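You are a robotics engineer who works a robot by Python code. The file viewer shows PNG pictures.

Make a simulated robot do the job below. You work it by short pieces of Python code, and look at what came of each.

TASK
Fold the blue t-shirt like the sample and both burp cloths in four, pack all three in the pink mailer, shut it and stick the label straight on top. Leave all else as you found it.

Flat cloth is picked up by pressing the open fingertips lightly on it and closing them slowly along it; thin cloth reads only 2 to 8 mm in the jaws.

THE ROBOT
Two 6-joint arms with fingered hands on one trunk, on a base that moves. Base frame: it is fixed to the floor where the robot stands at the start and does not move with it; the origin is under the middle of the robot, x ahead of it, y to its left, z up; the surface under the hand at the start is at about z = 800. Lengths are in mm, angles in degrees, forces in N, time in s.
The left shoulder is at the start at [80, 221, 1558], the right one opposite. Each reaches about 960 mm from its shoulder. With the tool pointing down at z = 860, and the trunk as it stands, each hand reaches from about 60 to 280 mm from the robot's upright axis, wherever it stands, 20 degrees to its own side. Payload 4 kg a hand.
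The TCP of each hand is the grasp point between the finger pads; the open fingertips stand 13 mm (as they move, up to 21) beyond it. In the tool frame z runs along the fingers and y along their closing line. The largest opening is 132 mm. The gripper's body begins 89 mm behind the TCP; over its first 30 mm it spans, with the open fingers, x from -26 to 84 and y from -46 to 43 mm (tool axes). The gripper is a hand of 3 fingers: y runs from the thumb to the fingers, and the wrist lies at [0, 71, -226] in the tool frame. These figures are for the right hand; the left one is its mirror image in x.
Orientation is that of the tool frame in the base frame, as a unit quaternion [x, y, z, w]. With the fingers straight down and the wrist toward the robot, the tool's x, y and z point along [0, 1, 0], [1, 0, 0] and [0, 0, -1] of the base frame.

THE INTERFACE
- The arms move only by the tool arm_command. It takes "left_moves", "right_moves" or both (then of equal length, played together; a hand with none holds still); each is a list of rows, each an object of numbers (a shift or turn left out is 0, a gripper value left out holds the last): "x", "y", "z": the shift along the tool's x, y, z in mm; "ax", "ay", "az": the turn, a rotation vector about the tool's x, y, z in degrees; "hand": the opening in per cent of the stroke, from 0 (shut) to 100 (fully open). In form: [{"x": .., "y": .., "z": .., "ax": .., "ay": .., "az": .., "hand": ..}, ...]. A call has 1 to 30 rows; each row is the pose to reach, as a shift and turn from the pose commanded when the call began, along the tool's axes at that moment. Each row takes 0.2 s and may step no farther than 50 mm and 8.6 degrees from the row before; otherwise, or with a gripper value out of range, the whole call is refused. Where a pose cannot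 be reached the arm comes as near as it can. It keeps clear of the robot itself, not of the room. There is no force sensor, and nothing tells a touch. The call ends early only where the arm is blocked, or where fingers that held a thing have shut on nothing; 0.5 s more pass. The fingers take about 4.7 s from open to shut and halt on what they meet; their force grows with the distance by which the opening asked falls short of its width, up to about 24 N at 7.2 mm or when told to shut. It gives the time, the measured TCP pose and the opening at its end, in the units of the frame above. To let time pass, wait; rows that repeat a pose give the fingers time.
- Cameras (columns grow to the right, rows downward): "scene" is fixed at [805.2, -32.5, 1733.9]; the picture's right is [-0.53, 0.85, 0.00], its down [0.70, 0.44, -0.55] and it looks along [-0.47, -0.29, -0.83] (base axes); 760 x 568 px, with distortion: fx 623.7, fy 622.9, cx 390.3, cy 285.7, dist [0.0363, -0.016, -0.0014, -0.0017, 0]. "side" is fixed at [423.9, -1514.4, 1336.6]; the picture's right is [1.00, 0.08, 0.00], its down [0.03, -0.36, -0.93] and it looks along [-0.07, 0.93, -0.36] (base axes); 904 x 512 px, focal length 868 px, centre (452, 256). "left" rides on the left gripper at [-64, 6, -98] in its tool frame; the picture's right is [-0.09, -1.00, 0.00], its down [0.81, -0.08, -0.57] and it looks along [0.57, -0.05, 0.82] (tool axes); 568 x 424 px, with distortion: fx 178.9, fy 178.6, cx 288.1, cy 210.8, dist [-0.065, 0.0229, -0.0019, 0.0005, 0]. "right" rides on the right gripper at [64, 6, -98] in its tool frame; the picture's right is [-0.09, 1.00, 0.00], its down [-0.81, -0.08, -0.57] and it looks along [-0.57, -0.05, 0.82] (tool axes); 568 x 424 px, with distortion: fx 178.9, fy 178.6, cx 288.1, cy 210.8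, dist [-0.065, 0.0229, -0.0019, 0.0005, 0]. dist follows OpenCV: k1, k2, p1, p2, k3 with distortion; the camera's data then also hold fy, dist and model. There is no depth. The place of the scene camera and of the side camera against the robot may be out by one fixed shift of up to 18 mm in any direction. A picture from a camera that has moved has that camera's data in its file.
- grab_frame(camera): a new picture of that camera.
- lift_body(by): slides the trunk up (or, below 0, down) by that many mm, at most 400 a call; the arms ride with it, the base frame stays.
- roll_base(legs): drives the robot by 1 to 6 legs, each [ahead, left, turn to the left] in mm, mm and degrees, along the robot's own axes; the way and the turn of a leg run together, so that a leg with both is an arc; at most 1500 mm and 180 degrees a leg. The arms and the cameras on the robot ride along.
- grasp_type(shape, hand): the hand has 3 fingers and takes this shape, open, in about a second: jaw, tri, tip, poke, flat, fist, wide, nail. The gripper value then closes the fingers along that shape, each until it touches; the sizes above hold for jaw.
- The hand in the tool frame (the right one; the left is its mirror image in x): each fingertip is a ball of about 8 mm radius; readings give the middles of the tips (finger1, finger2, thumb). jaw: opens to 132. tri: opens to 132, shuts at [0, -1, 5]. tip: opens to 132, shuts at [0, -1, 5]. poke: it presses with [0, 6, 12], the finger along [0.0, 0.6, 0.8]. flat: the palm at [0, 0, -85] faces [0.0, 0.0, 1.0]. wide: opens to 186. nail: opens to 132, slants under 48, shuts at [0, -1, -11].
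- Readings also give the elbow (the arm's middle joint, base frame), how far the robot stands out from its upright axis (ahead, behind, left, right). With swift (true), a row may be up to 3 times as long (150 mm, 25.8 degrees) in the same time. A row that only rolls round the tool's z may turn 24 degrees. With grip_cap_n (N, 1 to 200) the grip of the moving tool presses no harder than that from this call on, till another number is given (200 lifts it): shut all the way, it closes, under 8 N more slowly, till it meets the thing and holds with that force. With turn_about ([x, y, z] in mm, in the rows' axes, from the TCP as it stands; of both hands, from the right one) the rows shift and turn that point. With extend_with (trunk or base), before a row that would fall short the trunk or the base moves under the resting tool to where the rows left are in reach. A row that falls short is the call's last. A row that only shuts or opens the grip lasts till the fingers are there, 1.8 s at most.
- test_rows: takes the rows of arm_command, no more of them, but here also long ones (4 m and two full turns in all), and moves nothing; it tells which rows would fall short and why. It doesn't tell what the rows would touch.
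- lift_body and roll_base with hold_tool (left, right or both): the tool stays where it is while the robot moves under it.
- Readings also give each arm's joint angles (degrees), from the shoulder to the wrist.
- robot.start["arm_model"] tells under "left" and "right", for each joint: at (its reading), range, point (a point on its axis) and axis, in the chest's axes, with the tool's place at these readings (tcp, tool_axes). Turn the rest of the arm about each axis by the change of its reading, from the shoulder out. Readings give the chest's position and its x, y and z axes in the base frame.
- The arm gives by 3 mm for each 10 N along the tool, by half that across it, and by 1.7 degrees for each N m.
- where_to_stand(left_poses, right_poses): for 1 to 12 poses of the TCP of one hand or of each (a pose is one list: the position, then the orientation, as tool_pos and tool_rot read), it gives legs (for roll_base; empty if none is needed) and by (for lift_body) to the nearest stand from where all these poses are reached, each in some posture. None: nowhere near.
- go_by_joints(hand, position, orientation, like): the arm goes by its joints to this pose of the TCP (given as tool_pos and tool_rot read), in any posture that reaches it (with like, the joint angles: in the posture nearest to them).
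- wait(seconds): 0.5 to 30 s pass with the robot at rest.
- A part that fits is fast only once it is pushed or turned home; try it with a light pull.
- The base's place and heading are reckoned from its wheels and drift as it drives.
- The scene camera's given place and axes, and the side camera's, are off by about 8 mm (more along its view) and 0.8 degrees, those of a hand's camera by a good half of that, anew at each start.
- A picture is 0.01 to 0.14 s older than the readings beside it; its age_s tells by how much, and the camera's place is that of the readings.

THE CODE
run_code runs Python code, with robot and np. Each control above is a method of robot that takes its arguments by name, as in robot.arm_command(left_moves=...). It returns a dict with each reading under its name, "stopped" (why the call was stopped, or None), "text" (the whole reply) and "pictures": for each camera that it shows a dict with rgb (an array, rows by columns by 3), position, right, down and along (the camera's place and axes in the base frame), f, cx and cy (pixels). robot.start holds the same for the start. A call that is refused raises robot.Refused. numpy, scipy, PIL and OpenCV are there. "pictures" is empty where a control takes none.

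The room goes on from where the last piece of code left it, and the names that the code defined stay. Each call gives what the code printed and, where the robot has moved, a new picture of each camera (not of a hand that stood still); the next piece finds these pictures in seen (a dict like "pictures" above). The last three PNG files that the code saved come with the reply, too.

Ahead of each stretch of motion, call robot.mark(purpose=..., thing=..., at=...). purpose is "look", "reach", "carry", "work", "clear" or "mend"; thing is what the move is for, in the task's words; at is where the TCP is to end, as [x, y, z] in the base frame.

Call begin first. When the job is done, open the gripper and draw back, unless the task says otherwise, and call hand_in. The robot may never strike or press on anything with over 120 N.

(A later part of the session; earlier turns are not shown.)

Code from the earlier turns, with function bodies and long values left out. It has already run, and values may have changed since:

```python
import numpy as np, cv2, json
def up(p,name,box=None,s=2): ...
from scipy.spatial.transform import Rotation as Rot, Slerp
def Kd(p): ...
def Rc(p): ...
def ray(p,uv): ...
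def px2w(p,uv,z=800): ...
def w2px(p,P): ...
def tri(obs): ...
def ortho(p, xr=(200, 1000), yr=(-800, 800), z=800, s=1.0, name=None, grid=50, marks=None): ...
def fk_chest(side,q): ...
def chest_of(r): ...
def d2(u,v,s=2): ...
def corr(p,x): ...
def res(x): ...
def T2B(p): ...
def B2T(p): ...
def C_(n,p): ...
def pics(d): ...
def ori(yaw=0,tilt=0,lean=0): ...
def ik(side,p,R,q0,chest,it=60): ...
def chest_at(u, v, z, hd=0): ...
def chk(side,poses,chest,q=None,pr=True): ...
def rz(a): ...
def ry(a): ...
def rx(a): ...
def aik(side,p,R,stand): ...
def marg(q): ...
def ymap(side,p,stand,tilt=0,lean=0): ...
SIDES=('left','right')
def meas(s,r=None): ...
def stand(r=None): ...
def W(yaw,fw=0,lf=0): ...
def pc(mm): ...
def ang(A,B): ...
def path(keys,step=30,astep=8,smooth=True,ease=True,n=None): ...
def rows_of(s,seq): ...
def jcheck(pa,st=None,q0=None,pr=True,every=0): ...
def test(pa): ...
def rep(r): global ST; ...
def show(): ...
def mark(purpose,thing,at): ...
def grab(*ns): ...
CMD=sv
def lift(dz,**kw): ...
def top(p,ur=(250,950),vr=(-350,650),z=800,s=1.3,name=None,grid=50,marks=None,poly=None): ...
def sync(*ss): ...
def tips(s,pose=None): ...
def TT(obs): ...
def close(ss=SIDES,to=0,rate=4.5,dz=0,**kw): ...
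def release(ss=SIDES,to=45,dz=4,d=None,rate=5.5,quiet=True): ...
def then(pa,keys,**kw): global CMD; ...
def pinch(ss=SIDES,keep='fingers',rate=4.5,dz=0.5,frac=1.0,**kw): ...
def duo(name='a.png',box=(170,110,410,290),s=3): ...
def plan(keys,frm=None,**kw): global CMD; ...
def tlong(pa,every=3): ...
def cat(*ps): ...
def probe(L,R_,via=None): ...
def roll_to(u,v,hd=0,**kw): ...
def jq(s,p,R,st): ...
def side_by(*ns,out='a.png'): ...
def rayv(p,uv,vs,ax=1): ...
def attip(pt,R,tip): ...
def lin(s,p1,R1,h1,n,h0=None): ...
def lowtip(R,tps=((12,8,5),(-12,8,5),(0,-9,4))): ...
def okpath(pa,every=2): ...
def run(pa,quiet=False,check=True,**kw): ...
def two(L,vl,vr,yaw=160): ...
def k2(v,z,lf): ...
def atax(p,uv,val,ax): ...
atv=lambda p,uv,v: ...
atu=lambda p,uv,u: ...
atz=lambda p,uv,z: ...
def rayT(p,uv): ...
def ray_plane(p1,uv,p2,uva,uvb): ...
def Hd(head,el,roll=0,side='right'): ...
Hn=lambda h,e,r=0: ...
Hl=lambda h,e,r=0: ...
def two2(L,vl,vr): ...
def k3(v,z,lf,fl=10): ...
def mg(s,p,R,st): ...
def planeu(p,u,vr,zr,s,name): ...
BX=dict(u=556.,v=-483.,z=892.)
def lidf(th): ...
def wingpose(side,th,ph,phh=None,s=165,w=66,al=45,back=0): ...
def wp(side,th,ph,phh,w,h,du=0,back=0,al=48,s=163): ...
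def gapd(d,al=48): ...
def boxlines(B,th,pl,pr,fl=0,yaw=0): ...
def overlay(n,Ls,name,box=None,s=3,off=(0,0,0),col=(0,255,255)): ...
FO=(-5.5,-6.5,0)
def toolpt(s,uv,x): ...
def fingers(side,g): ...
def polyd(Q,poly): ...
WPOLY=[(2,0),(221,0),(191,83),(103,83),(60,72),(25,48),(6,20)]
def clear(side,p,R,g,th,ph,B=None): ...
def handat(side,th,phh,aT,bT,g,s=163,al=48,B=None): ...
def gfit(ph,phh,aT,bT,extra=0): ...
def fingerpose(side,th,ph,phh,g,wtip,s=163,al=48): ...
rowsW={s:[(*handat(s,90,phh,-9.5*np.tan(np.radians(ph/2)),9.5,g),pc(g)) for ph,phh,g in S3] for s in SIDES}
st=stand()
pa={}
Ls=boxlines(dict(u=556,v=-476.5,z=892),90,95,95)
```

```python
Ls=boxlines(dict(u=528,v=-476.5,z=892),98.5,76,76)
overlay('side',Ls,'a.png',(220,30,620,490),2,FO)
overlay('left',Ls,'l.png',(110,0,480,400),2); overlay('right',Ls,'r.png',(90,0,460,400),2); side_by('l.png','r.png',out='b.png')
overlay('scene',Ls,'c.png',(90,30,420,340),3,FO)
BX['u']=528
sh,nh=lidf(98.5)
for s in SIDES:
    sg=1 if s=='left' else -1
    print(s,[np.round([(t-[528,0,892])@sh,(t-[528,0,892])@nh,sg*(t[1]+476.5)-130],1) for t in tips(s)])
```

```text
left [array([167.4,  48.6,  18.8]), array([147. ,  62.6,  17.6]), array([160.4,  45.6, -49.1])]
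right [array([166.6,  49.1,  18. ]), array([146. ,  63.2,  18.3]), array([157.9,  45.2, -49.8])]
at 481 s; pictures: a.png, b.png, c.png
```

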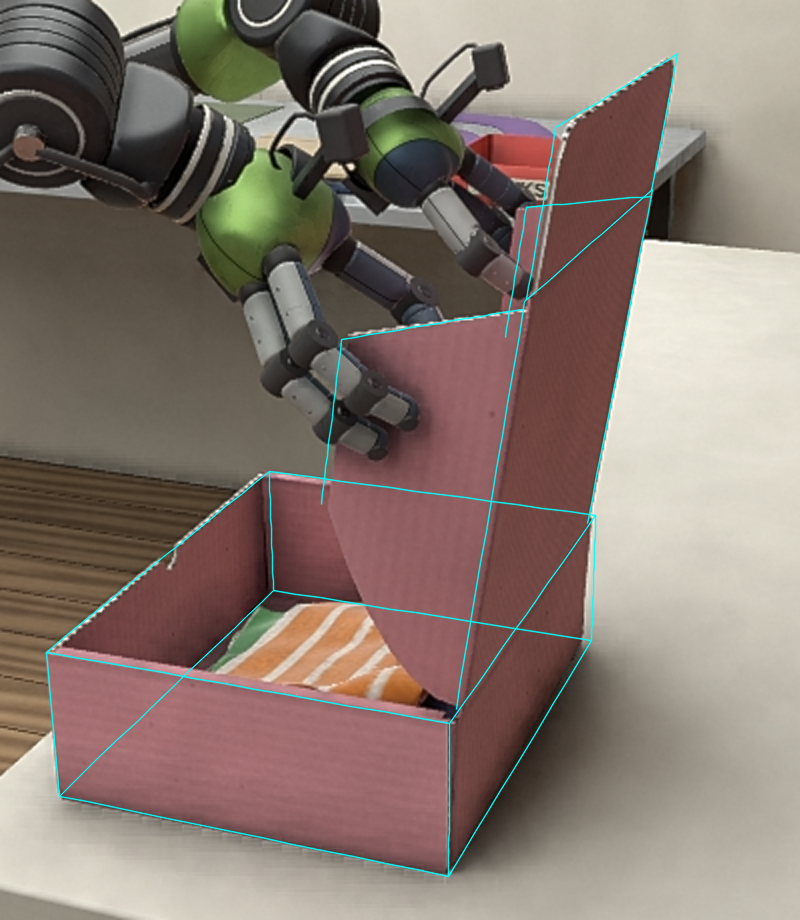

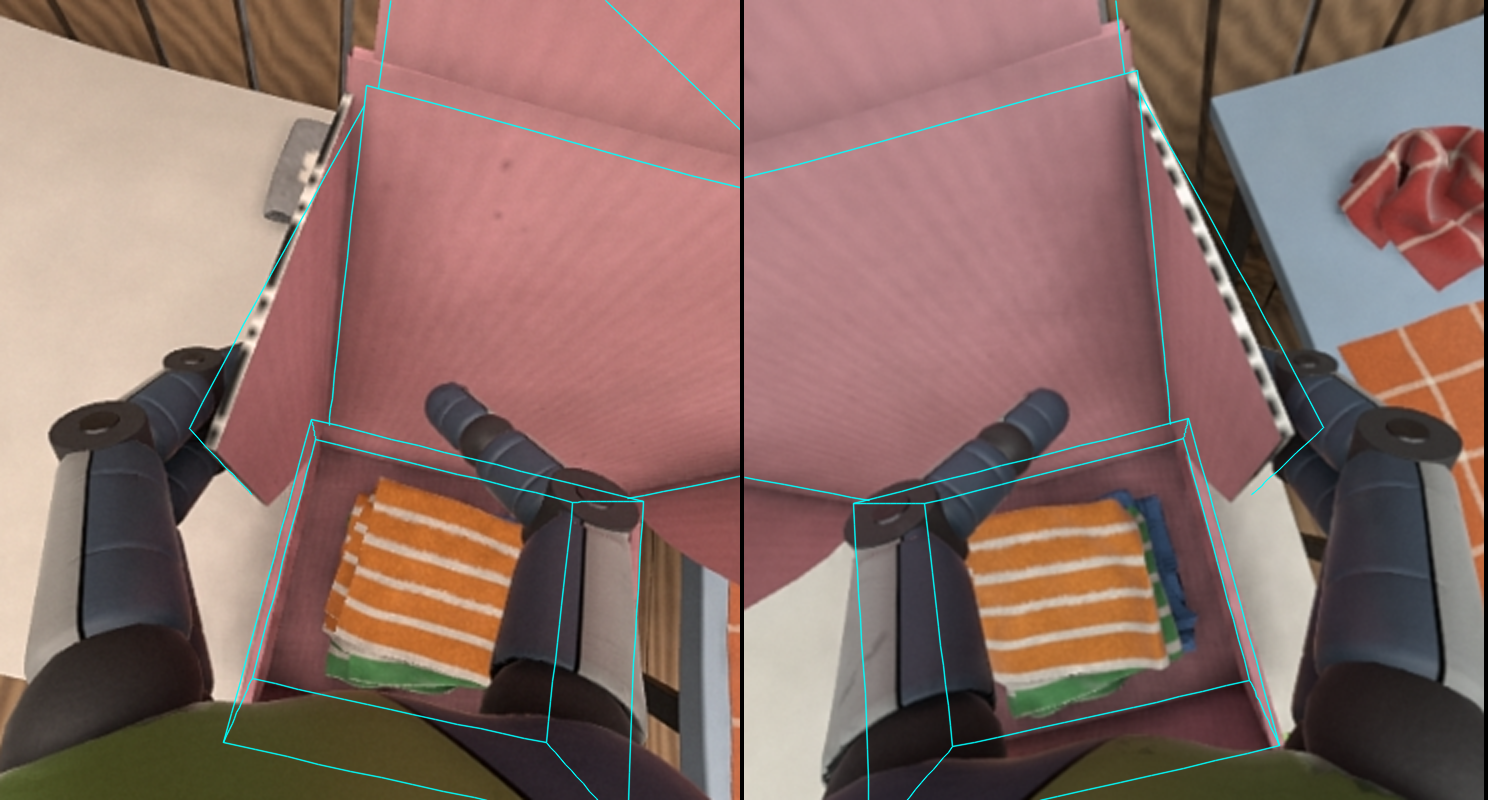

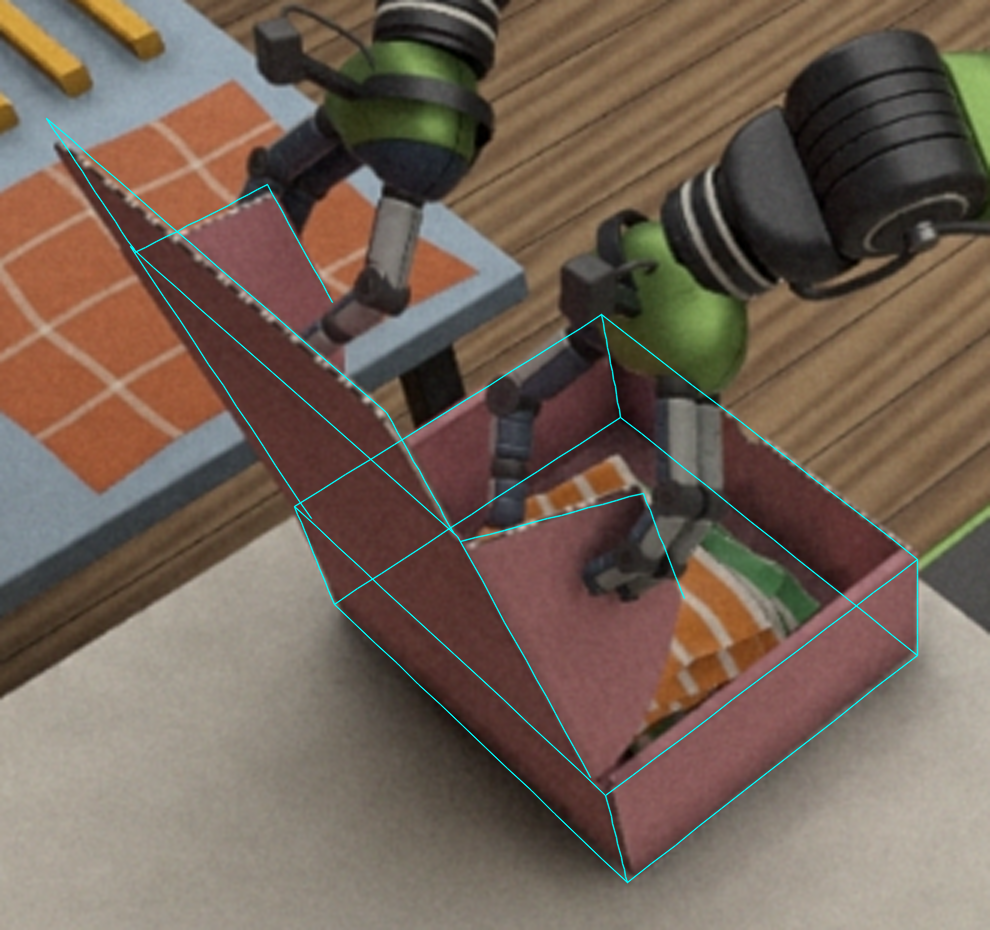

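```python
def wpose(side,th,ph,phh,g,du=0,s=157,w=56,al=56,off=0):
    p,R=wingpose(side,th,ph,phh,s=s,w=w,al=al); sg=1 if side=='left' else -1
    return (p+[du,sg*(off-1),0],R,pc(g))
BX['u']=527.5
pa={s:[] for s in SIDES}
n=9
for i in range(1,n+1):
    t=i/n; g=max(0,50-5.6*i); th=98.5-10.5*t**2
    for s in SIDES: pa[s].append(wpose(s,th,95,100-10*t,g,off=-10.5*(1-t)))
for th,du in ((84,0),(78,0),(72,0),(66,2),(60,8),(55,16),(51,23),(48,28),(47,30)):
    for s in SIDES: pa[s].append(wpose(s,th,95,90,0,du))
print(CMD['left'][0].round(1),[q[0].round(0) for q in pa['left']], ang(CMD['left'][1],pa['left'][0][1]))
jcheck(pa,every=4); print(okpath(pa))
```

```text
[ 498.4 -362.9 1057.9] [array([ 492., -361., 1058.]), array([ 491., -360., 1058.]), array([ 489., -359., 1058.]), array([ 486., -358., 1057.]), array([ 483., -356., 1056.]), array([ 479., -355., 1055.]), array([ 474., -354., 1054.]), array([ 469., -353., 1052.]), array([ 462., -351., 1049.]), array([ 452., -351., 1044.]), array([ 436., -351., 1036.]), array([ 422., -351., 1025.]), array([ 410., -351., 1014.]), array([ 404., -351., 1000.]), array([ 403., -351.,  989.]), array([ 404., -351.,  979.]), array([ 405., -351.,  971.]), array([ 405., -351.,  968.])] 1.7826275467533068
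   left 0 [ 492. -361. 1058.] [-10.   0. 110.  29. -60.  87.]
   left 4 [ 483. -356. 1056.] [ -7.  -2. 111.  36. -60.  77.]
   left 8 [ 462. -351. 1049.] [ -4.  -8. 112.  47. -55.  61.]
   left 12 [ 410. -351. 1014.] [ -5. -20. 103.  87. -35.   5.]
   left 16 [ 405. -351.  971.] [ -6. -14.  77. 129. -47. -51.]
left 18 rows; reach margin 107 joint margin 34 (row 17) max jump 21 end [ -6. -13.  76. 130. -48. -53.]
   right 0 [ 492. -592. 1058.] [-10.   0. 111.  28. -60.  88.]
   right 4 [ 483. -597. 1056.] [ -7.  -3. 112.  36. -59.  78.]
   right 8 [ 462. -602. 1049.] [ -5.  -9. 113.  46. -54.  62.]
   right 12 [ 410. -602. 1014.] [ -6. -20. 103.  87. -34.   5.]
   right 16 [ 405. -602.  971.] [ -6. -14.  78. 130. -46. -52.]
right 18 rows; reach margin 108 joint margin 32 (row 17) max jump 22 end [ -6. -14.  76. 132. -48. -54.]
True
at 481 s; pictures: scene, side
```

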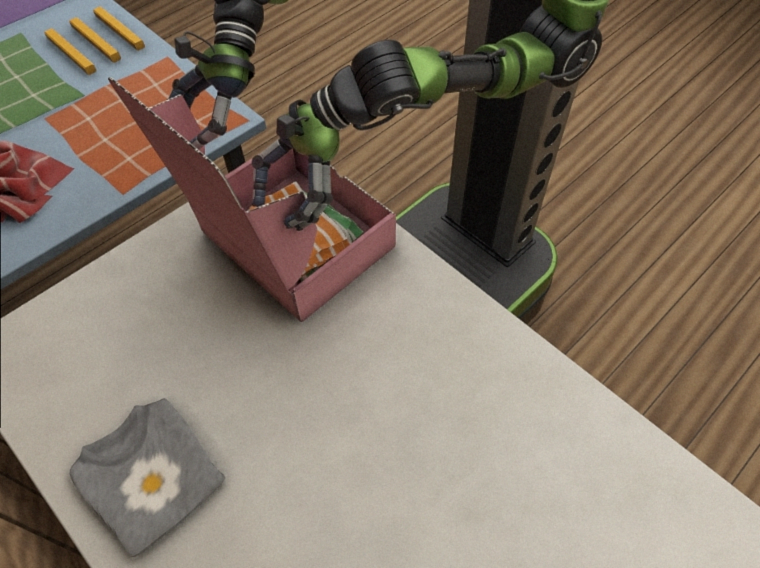

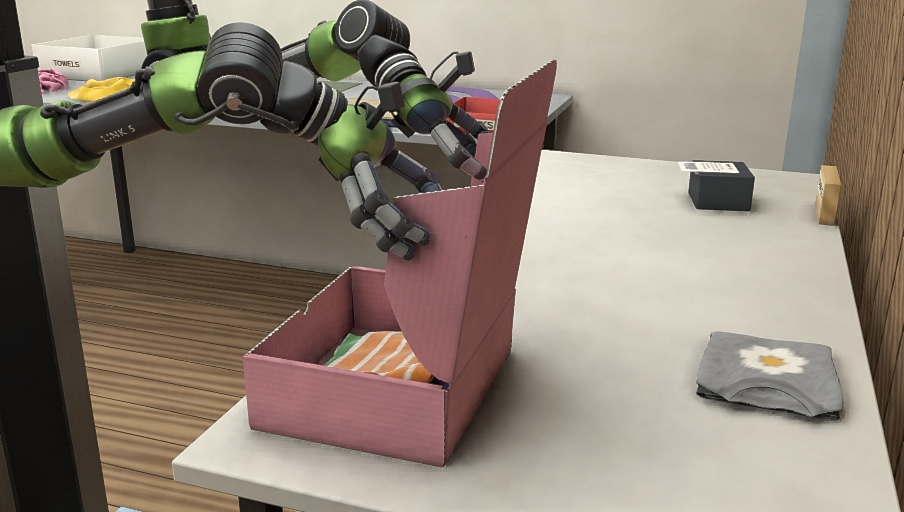

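```python
for s in SIDES:
    for i in range(9):
        p,R,h=pa[s][i]; pa[s][i]=(p+[5.5*(1-(i+1)/9),0,0],R,h)
mark('work','lid of the pink mailer',pa['left'][-1][0])
run(pa,grip_cap_n=15)
BX['u']=557.5
grab('left','right','side','scene')
Ls=boxlines(BX,47,95,95)
overlay('side',Ls,'a.png',(120,100,560,490),3,FO)
overlay('left',Ls,'l.png',(60,0,520,400),2); overlay('right',Ls,'r.png',(50,0,510,400),2); side_by('l.png','r.png',out='b.png')
```

```text
t 485.2 stopped None stand [-1.3330e+02 -4.7930e+02  1.4992e+03  2.0000e-01]
left [ 403.  -350.2  969.9] err [-2.2  1.2  1.8] 0.4deg w 10.8 [[-12.6, 10.0, 4.1], [12.2, 9.8, 2.8], [-0.2, -4.9, 0.5]] [ -6. -14.  76. 131. -48. -53.]
right [ 404.1 -603.   968.3] err [-1.1 -1.4  0.2] 0.2deg w 10.8 [[12.5, 11.8, 4.5], [-12.1, 9.8, 3.2], [0.4, -5.3, 0.6]] [ -6. -14.  76. 131. -48. -53.]
at 485 s; pictures: scene, right, left, side, a.png, b.png
```

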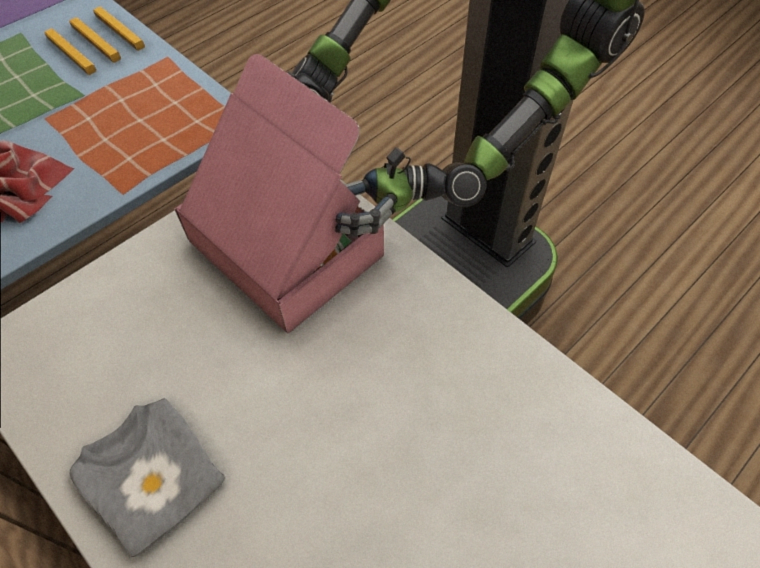

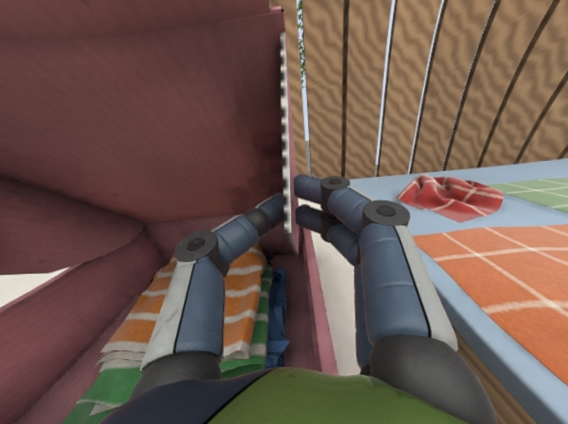

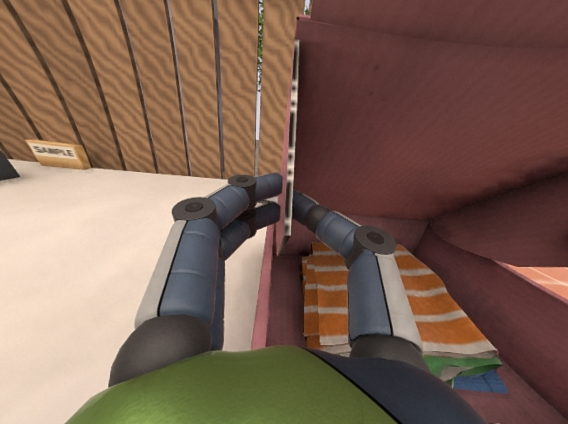

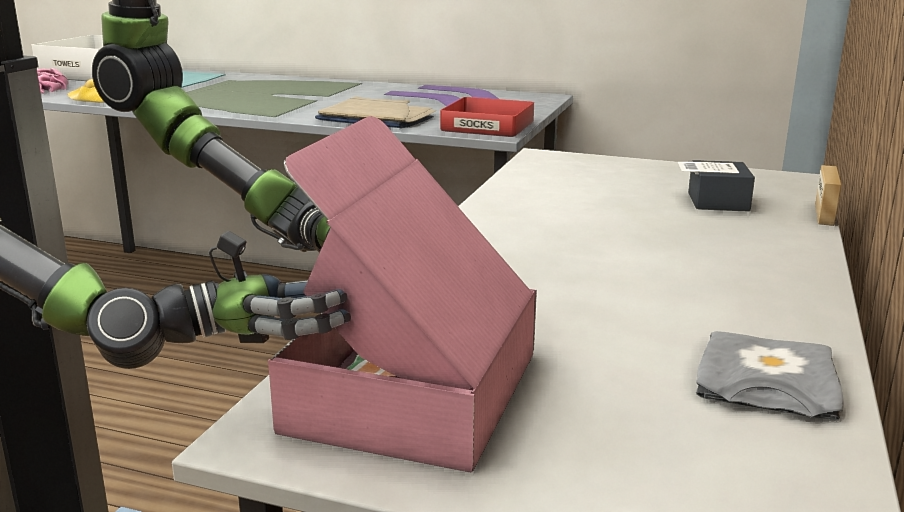

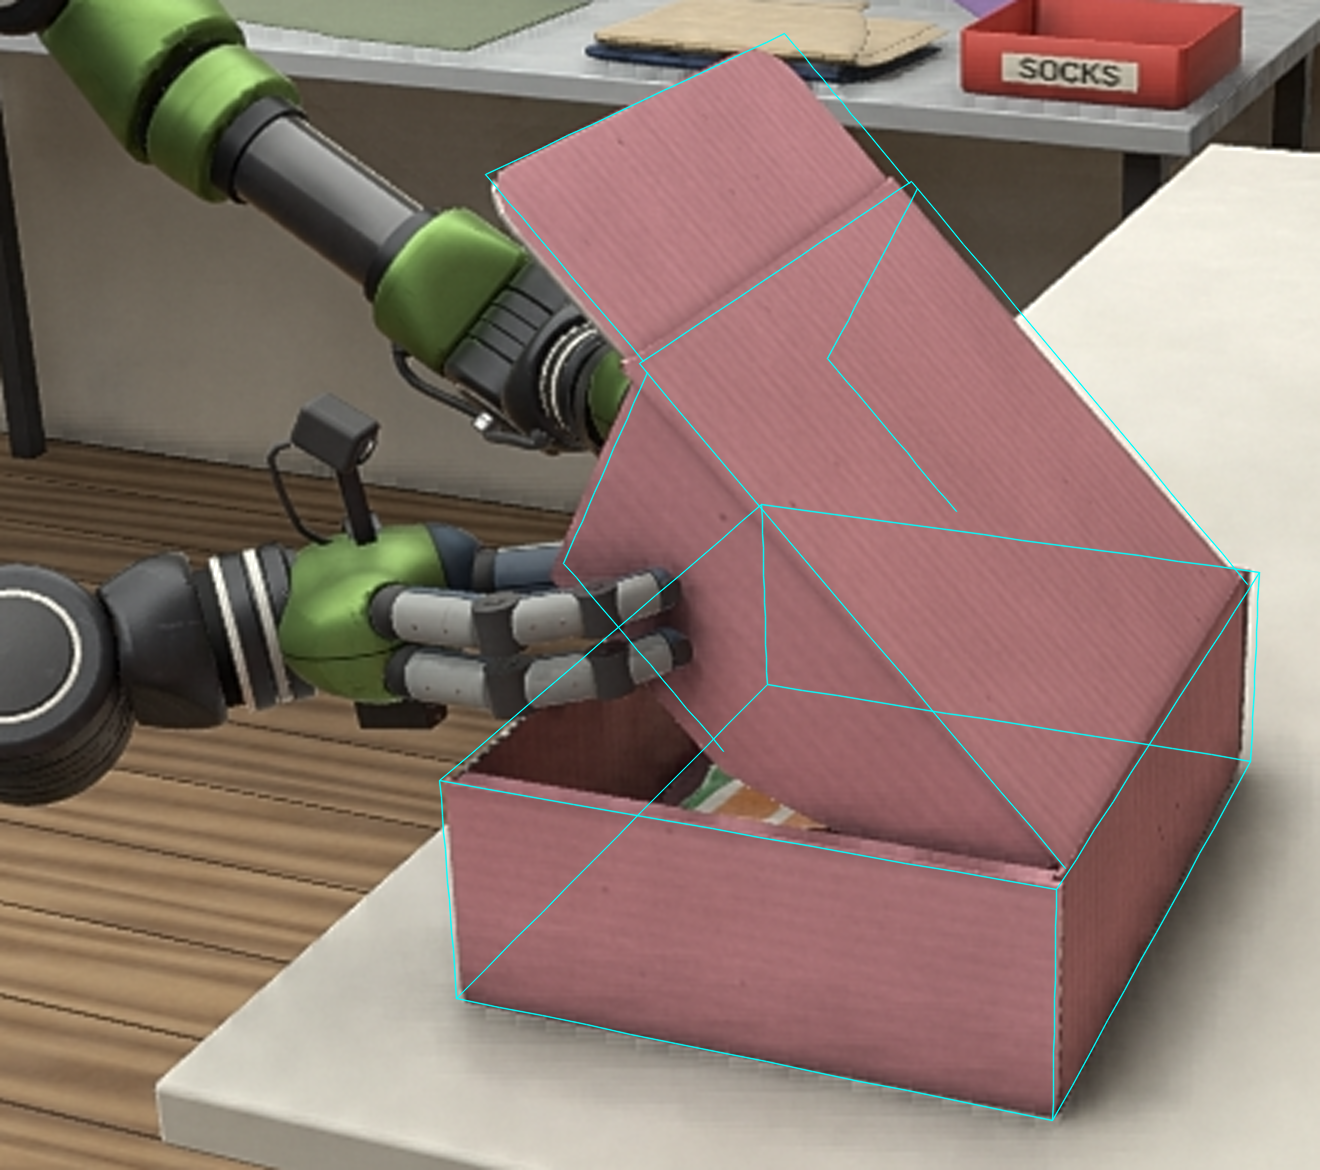

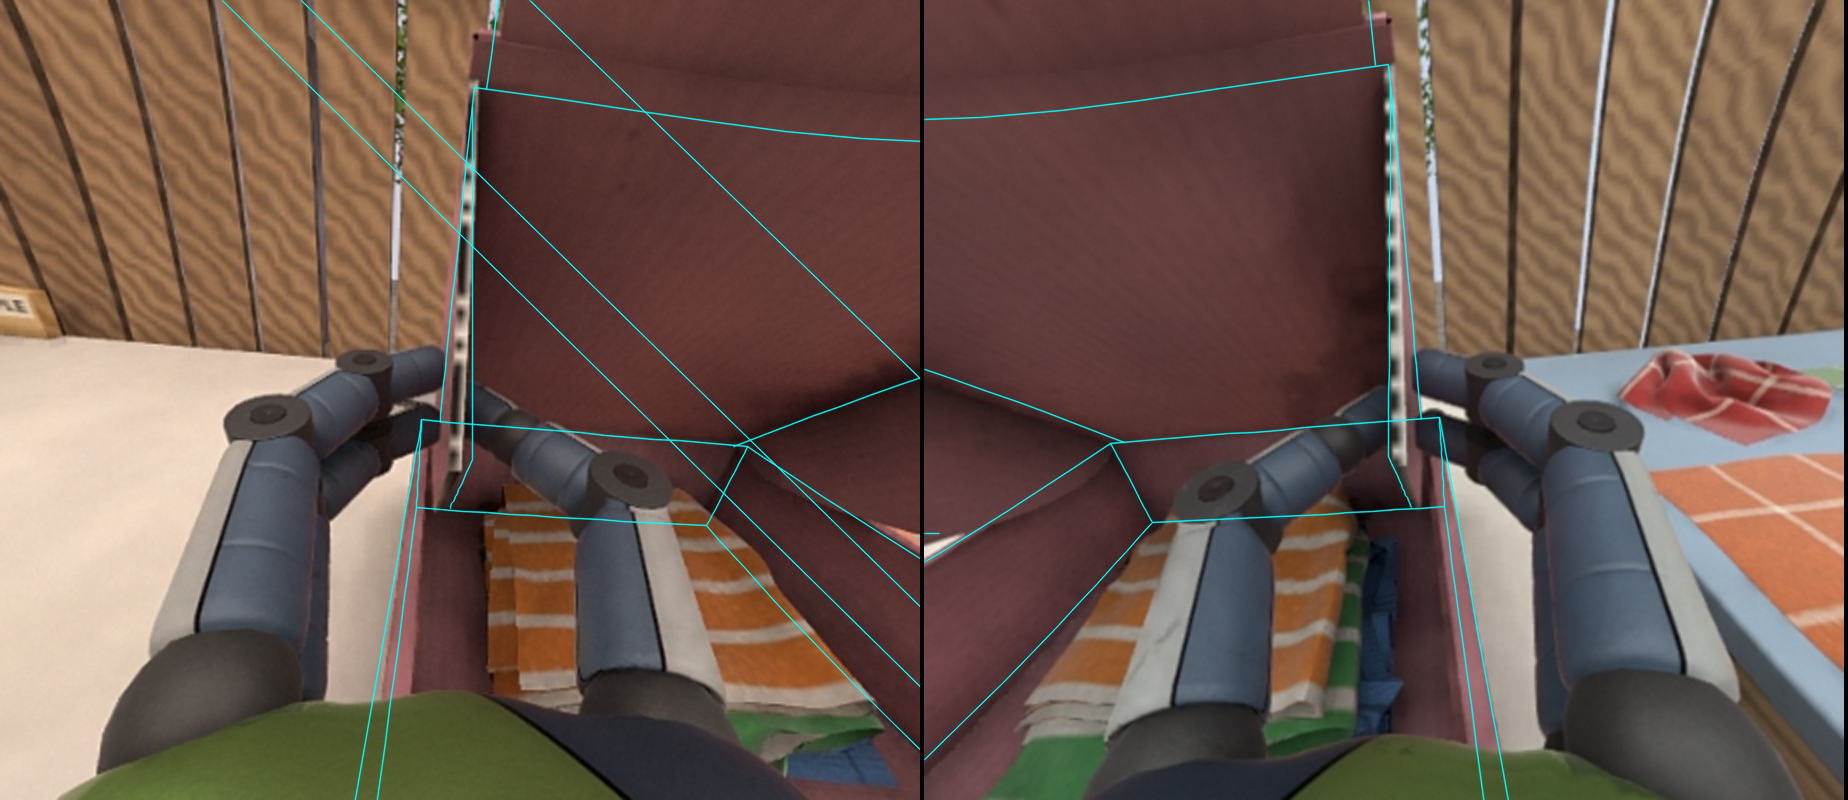

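```python
BX.update(u=555.5); LL=229.
def seg_d(X,a,b):
    t=np.clip((X-a)@(b-a)/((b-a)@(b-a)),0,1); return np.linalg.norm(X-a-t[:,None]*(b-a),axis=1)
def flapf(th,ps):
    sh,nh=lidf(th); C=np.array([BX['u'],0,BX['z']])+LL*sh; a=np.radians(ps)
    return C, sh*np.cos(a)+nh*np.sin(a), -nh*np.cos(a)+sh*np.sin(a)
def clr2(p,R,g,th,ps):
    C,fd,fo=flapf(th,ps); H=np.array([BX['u'],0,BX['z']]); o={}
    for nm,(P,Rr) in fingers('right',g).items():
        X=(P@R.T+p)*[1,0,1]
        d=seg_d(X,C,C+81*fd)-Rr-1.5; dl=seg_d(X,H,C)-Rr-1.5; dw=seg_d(X,np.array([BX['u']-233,0,800]),np.array([BX['u']-233,0,890]))-Rr-1.5
        o[nm]=(round(d.min(),1),int(d.argmin()),round(dl.min(),1),round((X[0]-H)@lidf(th)[0]),round(dw.min(),1))
    return o
def thumbpose(th,ps,fw,g,wt,v,press=0):
    C,fd,fo=flapf(th,ps); R=W(0,fw,0); T=np.array([0,-(9+g/2),4.3])
    for off in np.arange(45,0,-.5):
        p=C+wt*fd+off*fo-R@T+[0,v,0]; c=clr2(p,R,g,th,ps)
        if c['th'][0]<=-press: break
    return p,R,c
vv=BX['v']+50
for th,ps,fw,g,wt in ((46,0,58,60,62),(46,15,58,60,60),(46,30,56,60,58),(46,45,54,60,57),(46,60,52,60,56),(45,75,48,60,56),(44,90,43,60,56),(42,100,38,60,56),(41,106,35,56,56),(32,106,42,56,55),(24,106,48,56,55),(18,105,52,56,55)):
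    p,R,c=thumbpose(th,ps,fw,g,wt,vv); st=stand()
    print(th,ps,fw,p.round(0),'th',c['th'],'f',c['f1'][2:4],[jq('right',p,R,(st[0],st[1],z,st[3]))[0][[2,4]] for z in(1499,1580)])
```

```text
46 0 58 [ 392. -426. 1157.] th (np.float64(-0.1), 12, np.float64(59.2), 291, np.float64(223.6)) f (np.float64(122.2), 309) [array([ 119., -117.]), array([ 112., -104.])]
46 15 58 [ 373. -426. 1142.] th (np.float64(-0.2), 11, np.float64(54.4), 293, np.float64(206.4)) f (np.float64(105.5), 311) [array([ 120., -116.]), array([ 112., -102.])]
46 30 56 [ 363. -426. 1122.] th (np.float64(-0.2), 8, np.float64(50.4), 287, np.float64(187.3)) f (np.float64(85.0), 303) [array([ 120., -115.]), array([ 111., -102.])]
46 45 54 [ 359. -426. 1101.] th (np.float64(-0.0), 8, np.float64(48.3), 276, np.float64(168.0)) f (np.float64(64.1), 289) [array([ 118., -114.]), array([ 109., -101.])]
46 60 52 [ 360. -426. 1086.] th (np.float64(0.0), 0, np.float64(47.3), 265, np.float64(153.6)) f (np.float64(47.5), 276) [array([ 116., -113.]), array([ 106., -100.])]
45 75 48 [ 363. -426. 1066.] th (np.float64(0.0), 0, np.float64(47.3), 253, np.float64(135.8)) f (np.float64(27.8), 257) [array([ 112., -114.]), array([ 103., -101.])]
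44 90 43 [ 371. -426. 1047.] th (np.float64(0.0), 0, np.float64(47.3), 239, np.float64(119.9)) f (np.float64(12.0), 234) [array([ 108., -115.]), array([  98., -102.])]
42 100 38 [ 376. -426. 1030.] th (np.float64(0.0), 0, np.float64(47.3), 229, np.float64(106.0)) f (np.float64(9.5), 215) [array([ 104., -117.]), array([  93., -104.])]
41 106 35 [ 378. -426. 1020.] th (np.float64(-0.0), 0, np.float64(46.9), 223, np.float64(99.6)) f (np.float64(4.8), 205) [array([ 101., -118.]), array([  90., -105.])]
32 106 42 [ 362. -426.  991.] th (np.float64(0.0), 0, np.float64(46.0), 223, np.float64(65.0)) f (np.float64(5.1), 203) [array([ 102., -107.]), array([ 90., -94.])]
24 106 48 [ 351. -426.  962.] th (np.float64(-0.0), 0, np.float64(46.0), 223, np.float64(32.9)) f (np.float64(4.4), 200) [array([101., -97.]), array([ 88., -84.])]
18 105 52 [ 345. -426.  940.] th (np.float64(-0.0), 0, np.float64(46.1), 224, np.float64(8.9)) f (np.float64(3.4), 199) [array([ 99., -90.]), array([ 84., -76.])]
at 485 s; pictures: none, as the robot has not moved
```

```python
st=stand(); st2=(st[0],st[1],1569,st[3])
print([jq(s,*meas(s),st2) for s in SIDES])
def handpts(side,p,R,g):
    sg=1 if side=='right' else -1; P=[];Rr=[]
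    for nm,(a,b) in fingers(side,g).items(): P.append(a); Rr.append(b)
    ex=[([0,0,-112],42),([0,20,-150],42),([0,50,-190],45),([0,71,-226],60),([sg*68,6,-102],20),([sg*42,6,-100],10),([-sg*34,0,-110],18)]
    P.append(np.array([e[0] for e in ex],float)); Rr.append(np.array([e[1] for e in ex],float))
    return np.vstack(P)@R.T+p,np.concatenate(Rr)
def boxclear(X,Rr,th,ps,B=None):
    B=B or BX; H=np.array([B['u'],0,B['z']]); C,fd,fo=flapf(th,ps); X2=X*[1,0,1]; dv=np.abs(X[:,1]-B['v']); sh,nh=lidf(th)
    lid=np.hypot(seg_d(X2,H,C),np.maximum(0,dv-130)); fl=np.hypot(seg_d(X2,C,C+82*fd),np.maximum(0,dv-127))
    wg=np.hypot(polyd(np.c_[(X2-H)@sh,(X2-H)@nh],WPOLY),dv-130)
    bd=np.linalg.norm(np.c_[np.maximum(0,np.abs(X[:,0]-B['u']+116.5)-118),np.maximum(0,dv-145),np.maximum(0,X[:,2]-891)],axis=1)
    return [round((d-Rr-1.5).min()) for d in(lid,fl,wg,bd)]
def hh(a,b):
    return round((np.linalg.norm(a[0][:,None]-b[0][None],axis=2)-a[1][:,None]-b[1][None]).min())
p0,R0r,_=CMD['right']; pc0,Rc0,_=thumbpose(46,0,56,60,62,vv)
Rs=Slerp([0,1],Rot.from_matrix([R0r,Rc0])); Rt=lambda t:Rs([t]).as_matrix()[0]
keys=[(p0+[-3,0,0],R0r,pc(10)),(p0+[-45,-4,-2],Rt(.03),pc(20)),([300,-600,1020],Rt(.25),pc(32)),([278,-560,1110],Rt(.55),pc(46)),([325,-475,1185],Rt(.88),pc(58)),(pc0+[-6,-4,18],Rc0,pc(60)),(pc0,Rc0,pc(60))]
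pa1=plan({'right':keys},step=36)
Lp=handpts('left',*meas('left'),3)
for p,R,h in pa1['right']:
    a=handpts('right',p,R,h*1.32); print(p.round(0),round(h*1.32),boxclear(*a,46,0),hh(a,Lp),jq('right',p,R,st2)[0])
```

```text
[(array([ -6.,  -5.,  52., 139., -59., -66.]), 44), (array([ -6.,  -5.,  52., 139., -58., -67.]), 44)]
[ 387. -603.  968.] 13 [49, 68, 1, 26] 140 [ -6.  -8.  55. 139. -57. -67.]
[ 355. -606.  966.] 21 [73, 78, 9, 54] 147 [ -5. -13.  62. 134. -55. -65.]
[ 329. -604.  981.] 25 [79, 79, 24, 71] 153 [ -4. -21.  75. 123. -48. -58.]
[ 308. -602. 1005.] 29 [80, 74, 49, 95] 159 [ -3. -28.  89. 108. -42. -47.]
[ 297. -598. 1028.] 33 [84, 63, 70, 117] 165 [ -4. -32. 100.  91. -39. -33.]
[ 288. -591. 1051.] 37 [90, 49, 87, 139] 169 [ -7. -36. 109.  72. -36. -16.]
[ 282. -580. 1076.] 41 [98, 39, 103, 162] 173 [-13. -38. 118.  50. -36.   4.]
[ 278. -567. 1100.] 44 [110, 40, 118, 183] 175 [-20. -38. 126.  29. -42.  24.]
[ 279. -552. 1121.] 47 [120, 42, 132, 201] 171 [-27. -36. 131.  15. -52.  37.]
[ 286. -534. 1145.] 50 [123, 51, 148, 219] 166 [-33. -30. 135.   6. -66.  44.]
[ 298. -512. 1166.] 53 [125, 46, 168, 237] 161 [-37. -22. 137.   0. -82.  46.]
[ 313. -490. 1181.] 56 [123, 42, 180, 248] 155 [-41. -13. 135.  -4. -96.  45.]
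[ 331. -469. 1185.] 58 [114, 33, 166, 249] 146 [ -43.   -5.  131.   -7. -105.   43.]
[ 362. -446. 1181.] 59 [94, 21, 138, 245] 134 [ -43.    2.  123.   -9. -109.   40.]
[ 387. -430. 1173.] 60 [76, 14, 116, 237] 126 [ -43.    8.  115.  -12. -111.   38.]
[ 392. -426. 1156.] 60 [59, -1, 100, 220] 111 [ -43.    7.  112.  -11. -108.   38.]
at 485 s; pictures: none, as the robot has not moved
```

```python
mark('reach','front flap of the pink mailer',pc0)
lift(72,hold_tool='both')
keys=[(p0+[-3,0,0],R0r,pc(9)),(p0+[-14,0,-1],R0r,pc(15)),(p0+[-50,-4,-2],Rt(.03),pc(22)),([300,-600,1020],Rt(.25),pc(32)),([280,-560,1110],Rt(.55),pc(46)),([328,-478,1178],Rt(.88),pc(58)),(pc0+[-8,-4,14],Rc0,pc(60)),(pc0+[0,0,4],Rc0,pc(60))]
pa1=plan({'right':keys[2:]},frm={'right':[keys[1]]},step=36); pa1['right']=[(p0,R0r,pc(9)),keys[0][:2]+(pc(14),),keys[1][:2]+(pc(18),)]+pa1['right']
jcheck(pa1)
run(pa1)
grab('left','right','side','scene')
Ls=boxlines(BX,46,95,88)
overlay('side',Ls,'a.png',(120,30,560,490),3,FO)
```

```text
t 487.1 stopped None stand [-1.3330e+02 -4.7930e+02  1.5704e+03  2.0000e-01]
left [ 403.1 -349.6  969. ] err [-2.1  1.8  0.9] 0.4deg w 10.8 [[-12.6, 10.0, 4.1], [12.2, 9.8, 2.8], [-0.2, -4.9, 0.5]] [ -6.  -4.  52. 139. -59. -67.]
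right [ 404.2 -602.5  968.3] err [-0.9 -0.9  0.2] 0.2deg w 10.5 [[12.5, 11.8, 4.5], [-12.1, 9.8, 3.2], [0.4, -5.3, 0.6]] [ -6.  -4.  52. 139. -59. -67.]
right 18 rows; reach margin 41 joint margin 6 (row 16) max jump 23 end [ -43.    8.  113.  -11. -108.   38.]
t 491.3 stopped None stand [-1.3330e+02 -4.7930e+02  1.5704e+03  2.0000e-01]
left [ 404.2 -350.4  969.6] err [-0.9  1.   1.5] 0.4deg w 10.5 [[-12.6, 10.0, 4.1], [11.7, 10.6, 3.1], [-0.2, -4.9, 0.5]] [ -6.  -4.  52. 139. -59. -66.]
right [ 390.7 -426.6 1160.4] err [-1.  -0.1  0.9] 0.2deg w 59.8 [[11.6, 38.3, 4.7], [-12.4, 37.2, 5.7], [0.7, -39.1, 4.0]] [ -43.    8.  113.  -12. -108.   38.]
at 491 s; pictures: scene, right, side, a.png
```

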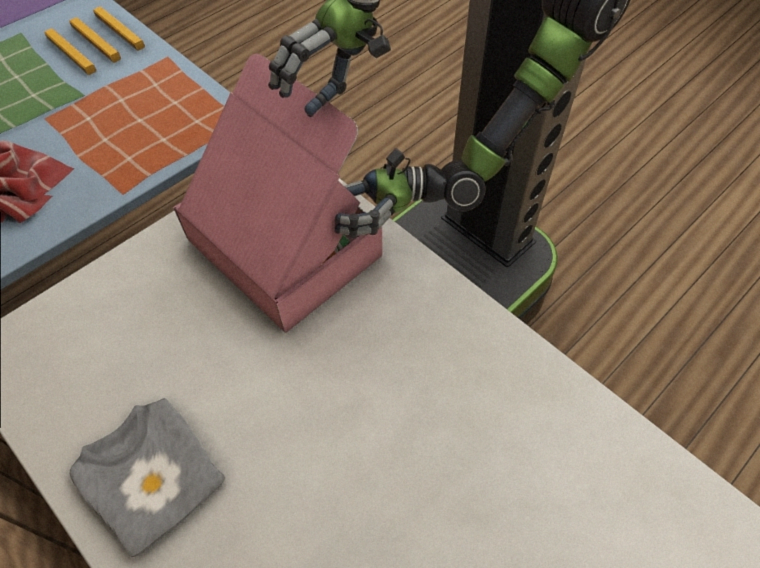

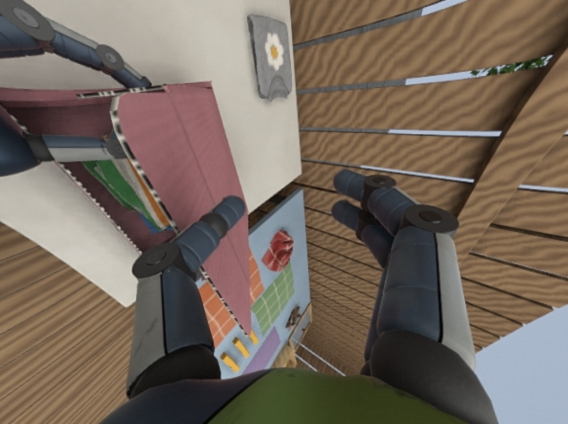

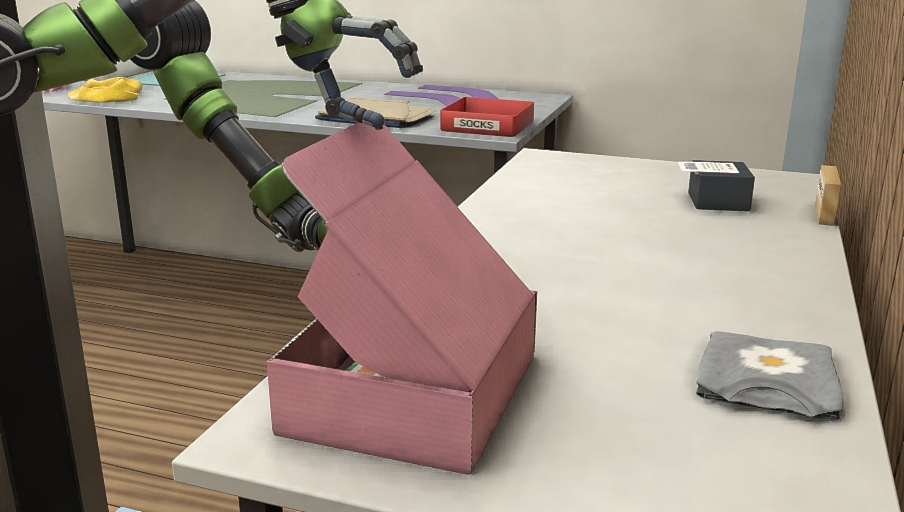

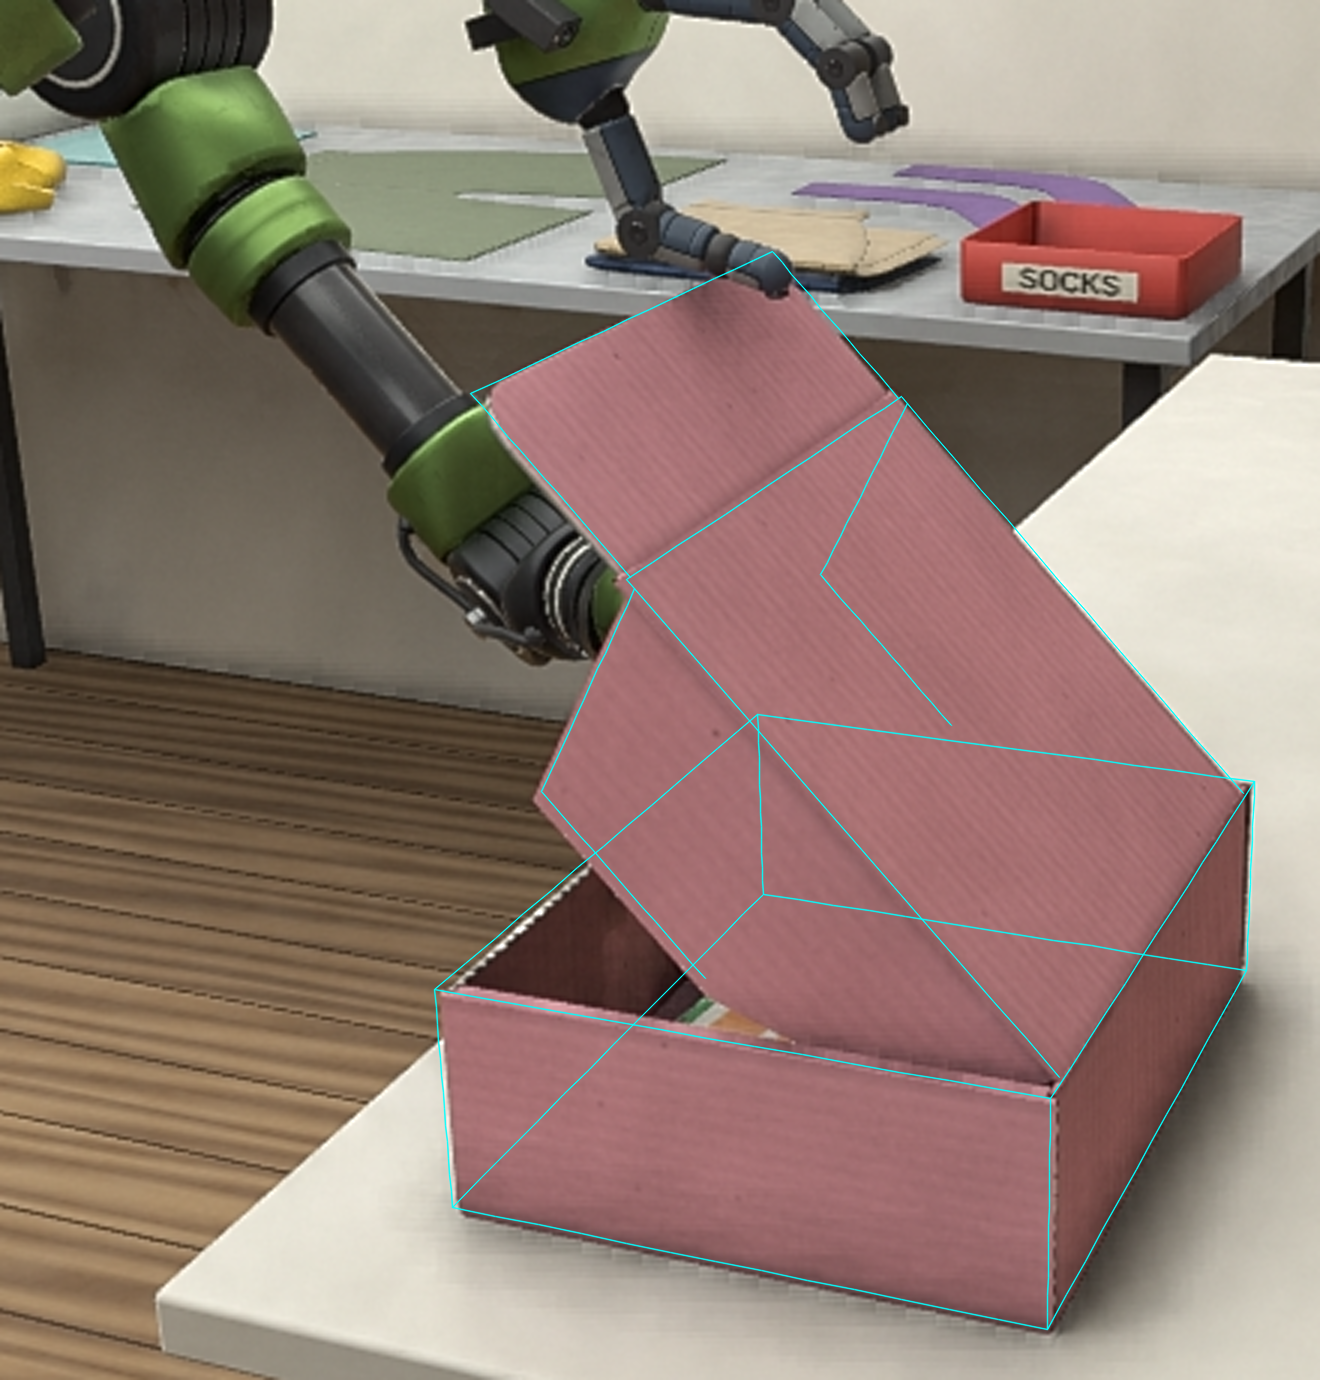

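```python
LL=227.5
q=[]
for ps,fw,wt in ((0,56,62),(7,56,61),(16,56,60),(26,56,59),(36,55,58),(46,54,57),(56,52,56),(64,50,56),(70,49,56)):
    p,R,c=thumbpose(46,ps,fw,60,wt,vv); q.append((p,R,pc(60))); print(ps,p.round(0),hh(handpts('right',p,R,60),Lp))
mark('work','front flap of the pink mailer',q[-1][0])
run({'right':q})
grab('left','right','side','scene')
Ls=boxlines(BX,46,95,88,70)
overlay('side',Ls,'a.png',(120,30,560,490),3,FO)
overlay('right',Ls,'b.png',(0,30,400,400),3)
```

```text
0 [ 393. -426. 1154.] 111
7 [ 384. -426. 1148.] 104
16 [ 374. -426. 1138.] 95
26 [ 366. -426. 1126.] 85
36 [ 361. -426. 1112.] 76
46 [ 360. -426. 1099.] 68
56 [ 361. -426. 1089.] 64
64 [ 363. -426. 1080.] 61
70 [ 365. -426. 1074.] 60
t 493.6 stopped None stand [-1.3330e+02 -4.7930e+02  1.5704e+03  2.0000e-01]
left [ 404.7 -351.   968.6] err [-0.5  0.4  0.5] 0.4deg w 9.0 [[-12.6, 10.0, 4.1], [12.1, 11.2, 4.2], [-0.2, -4.9, 0.5]] [ -6.  -4.  51. 139. -59. -67.]
right [ 363.6 -426.4 1076.5] err [-1.2  0.1  2.7] 0.3deg w 62.0 [[11.6, 38.3, 4.7], [-12.4, 37.2, 5.7], [-0.2, -40.7, 4.2]] [ -43.    4.  106.   -6. -103.   41.]
at 494 s; pictures: scene, right, side, a.png, b.png
```

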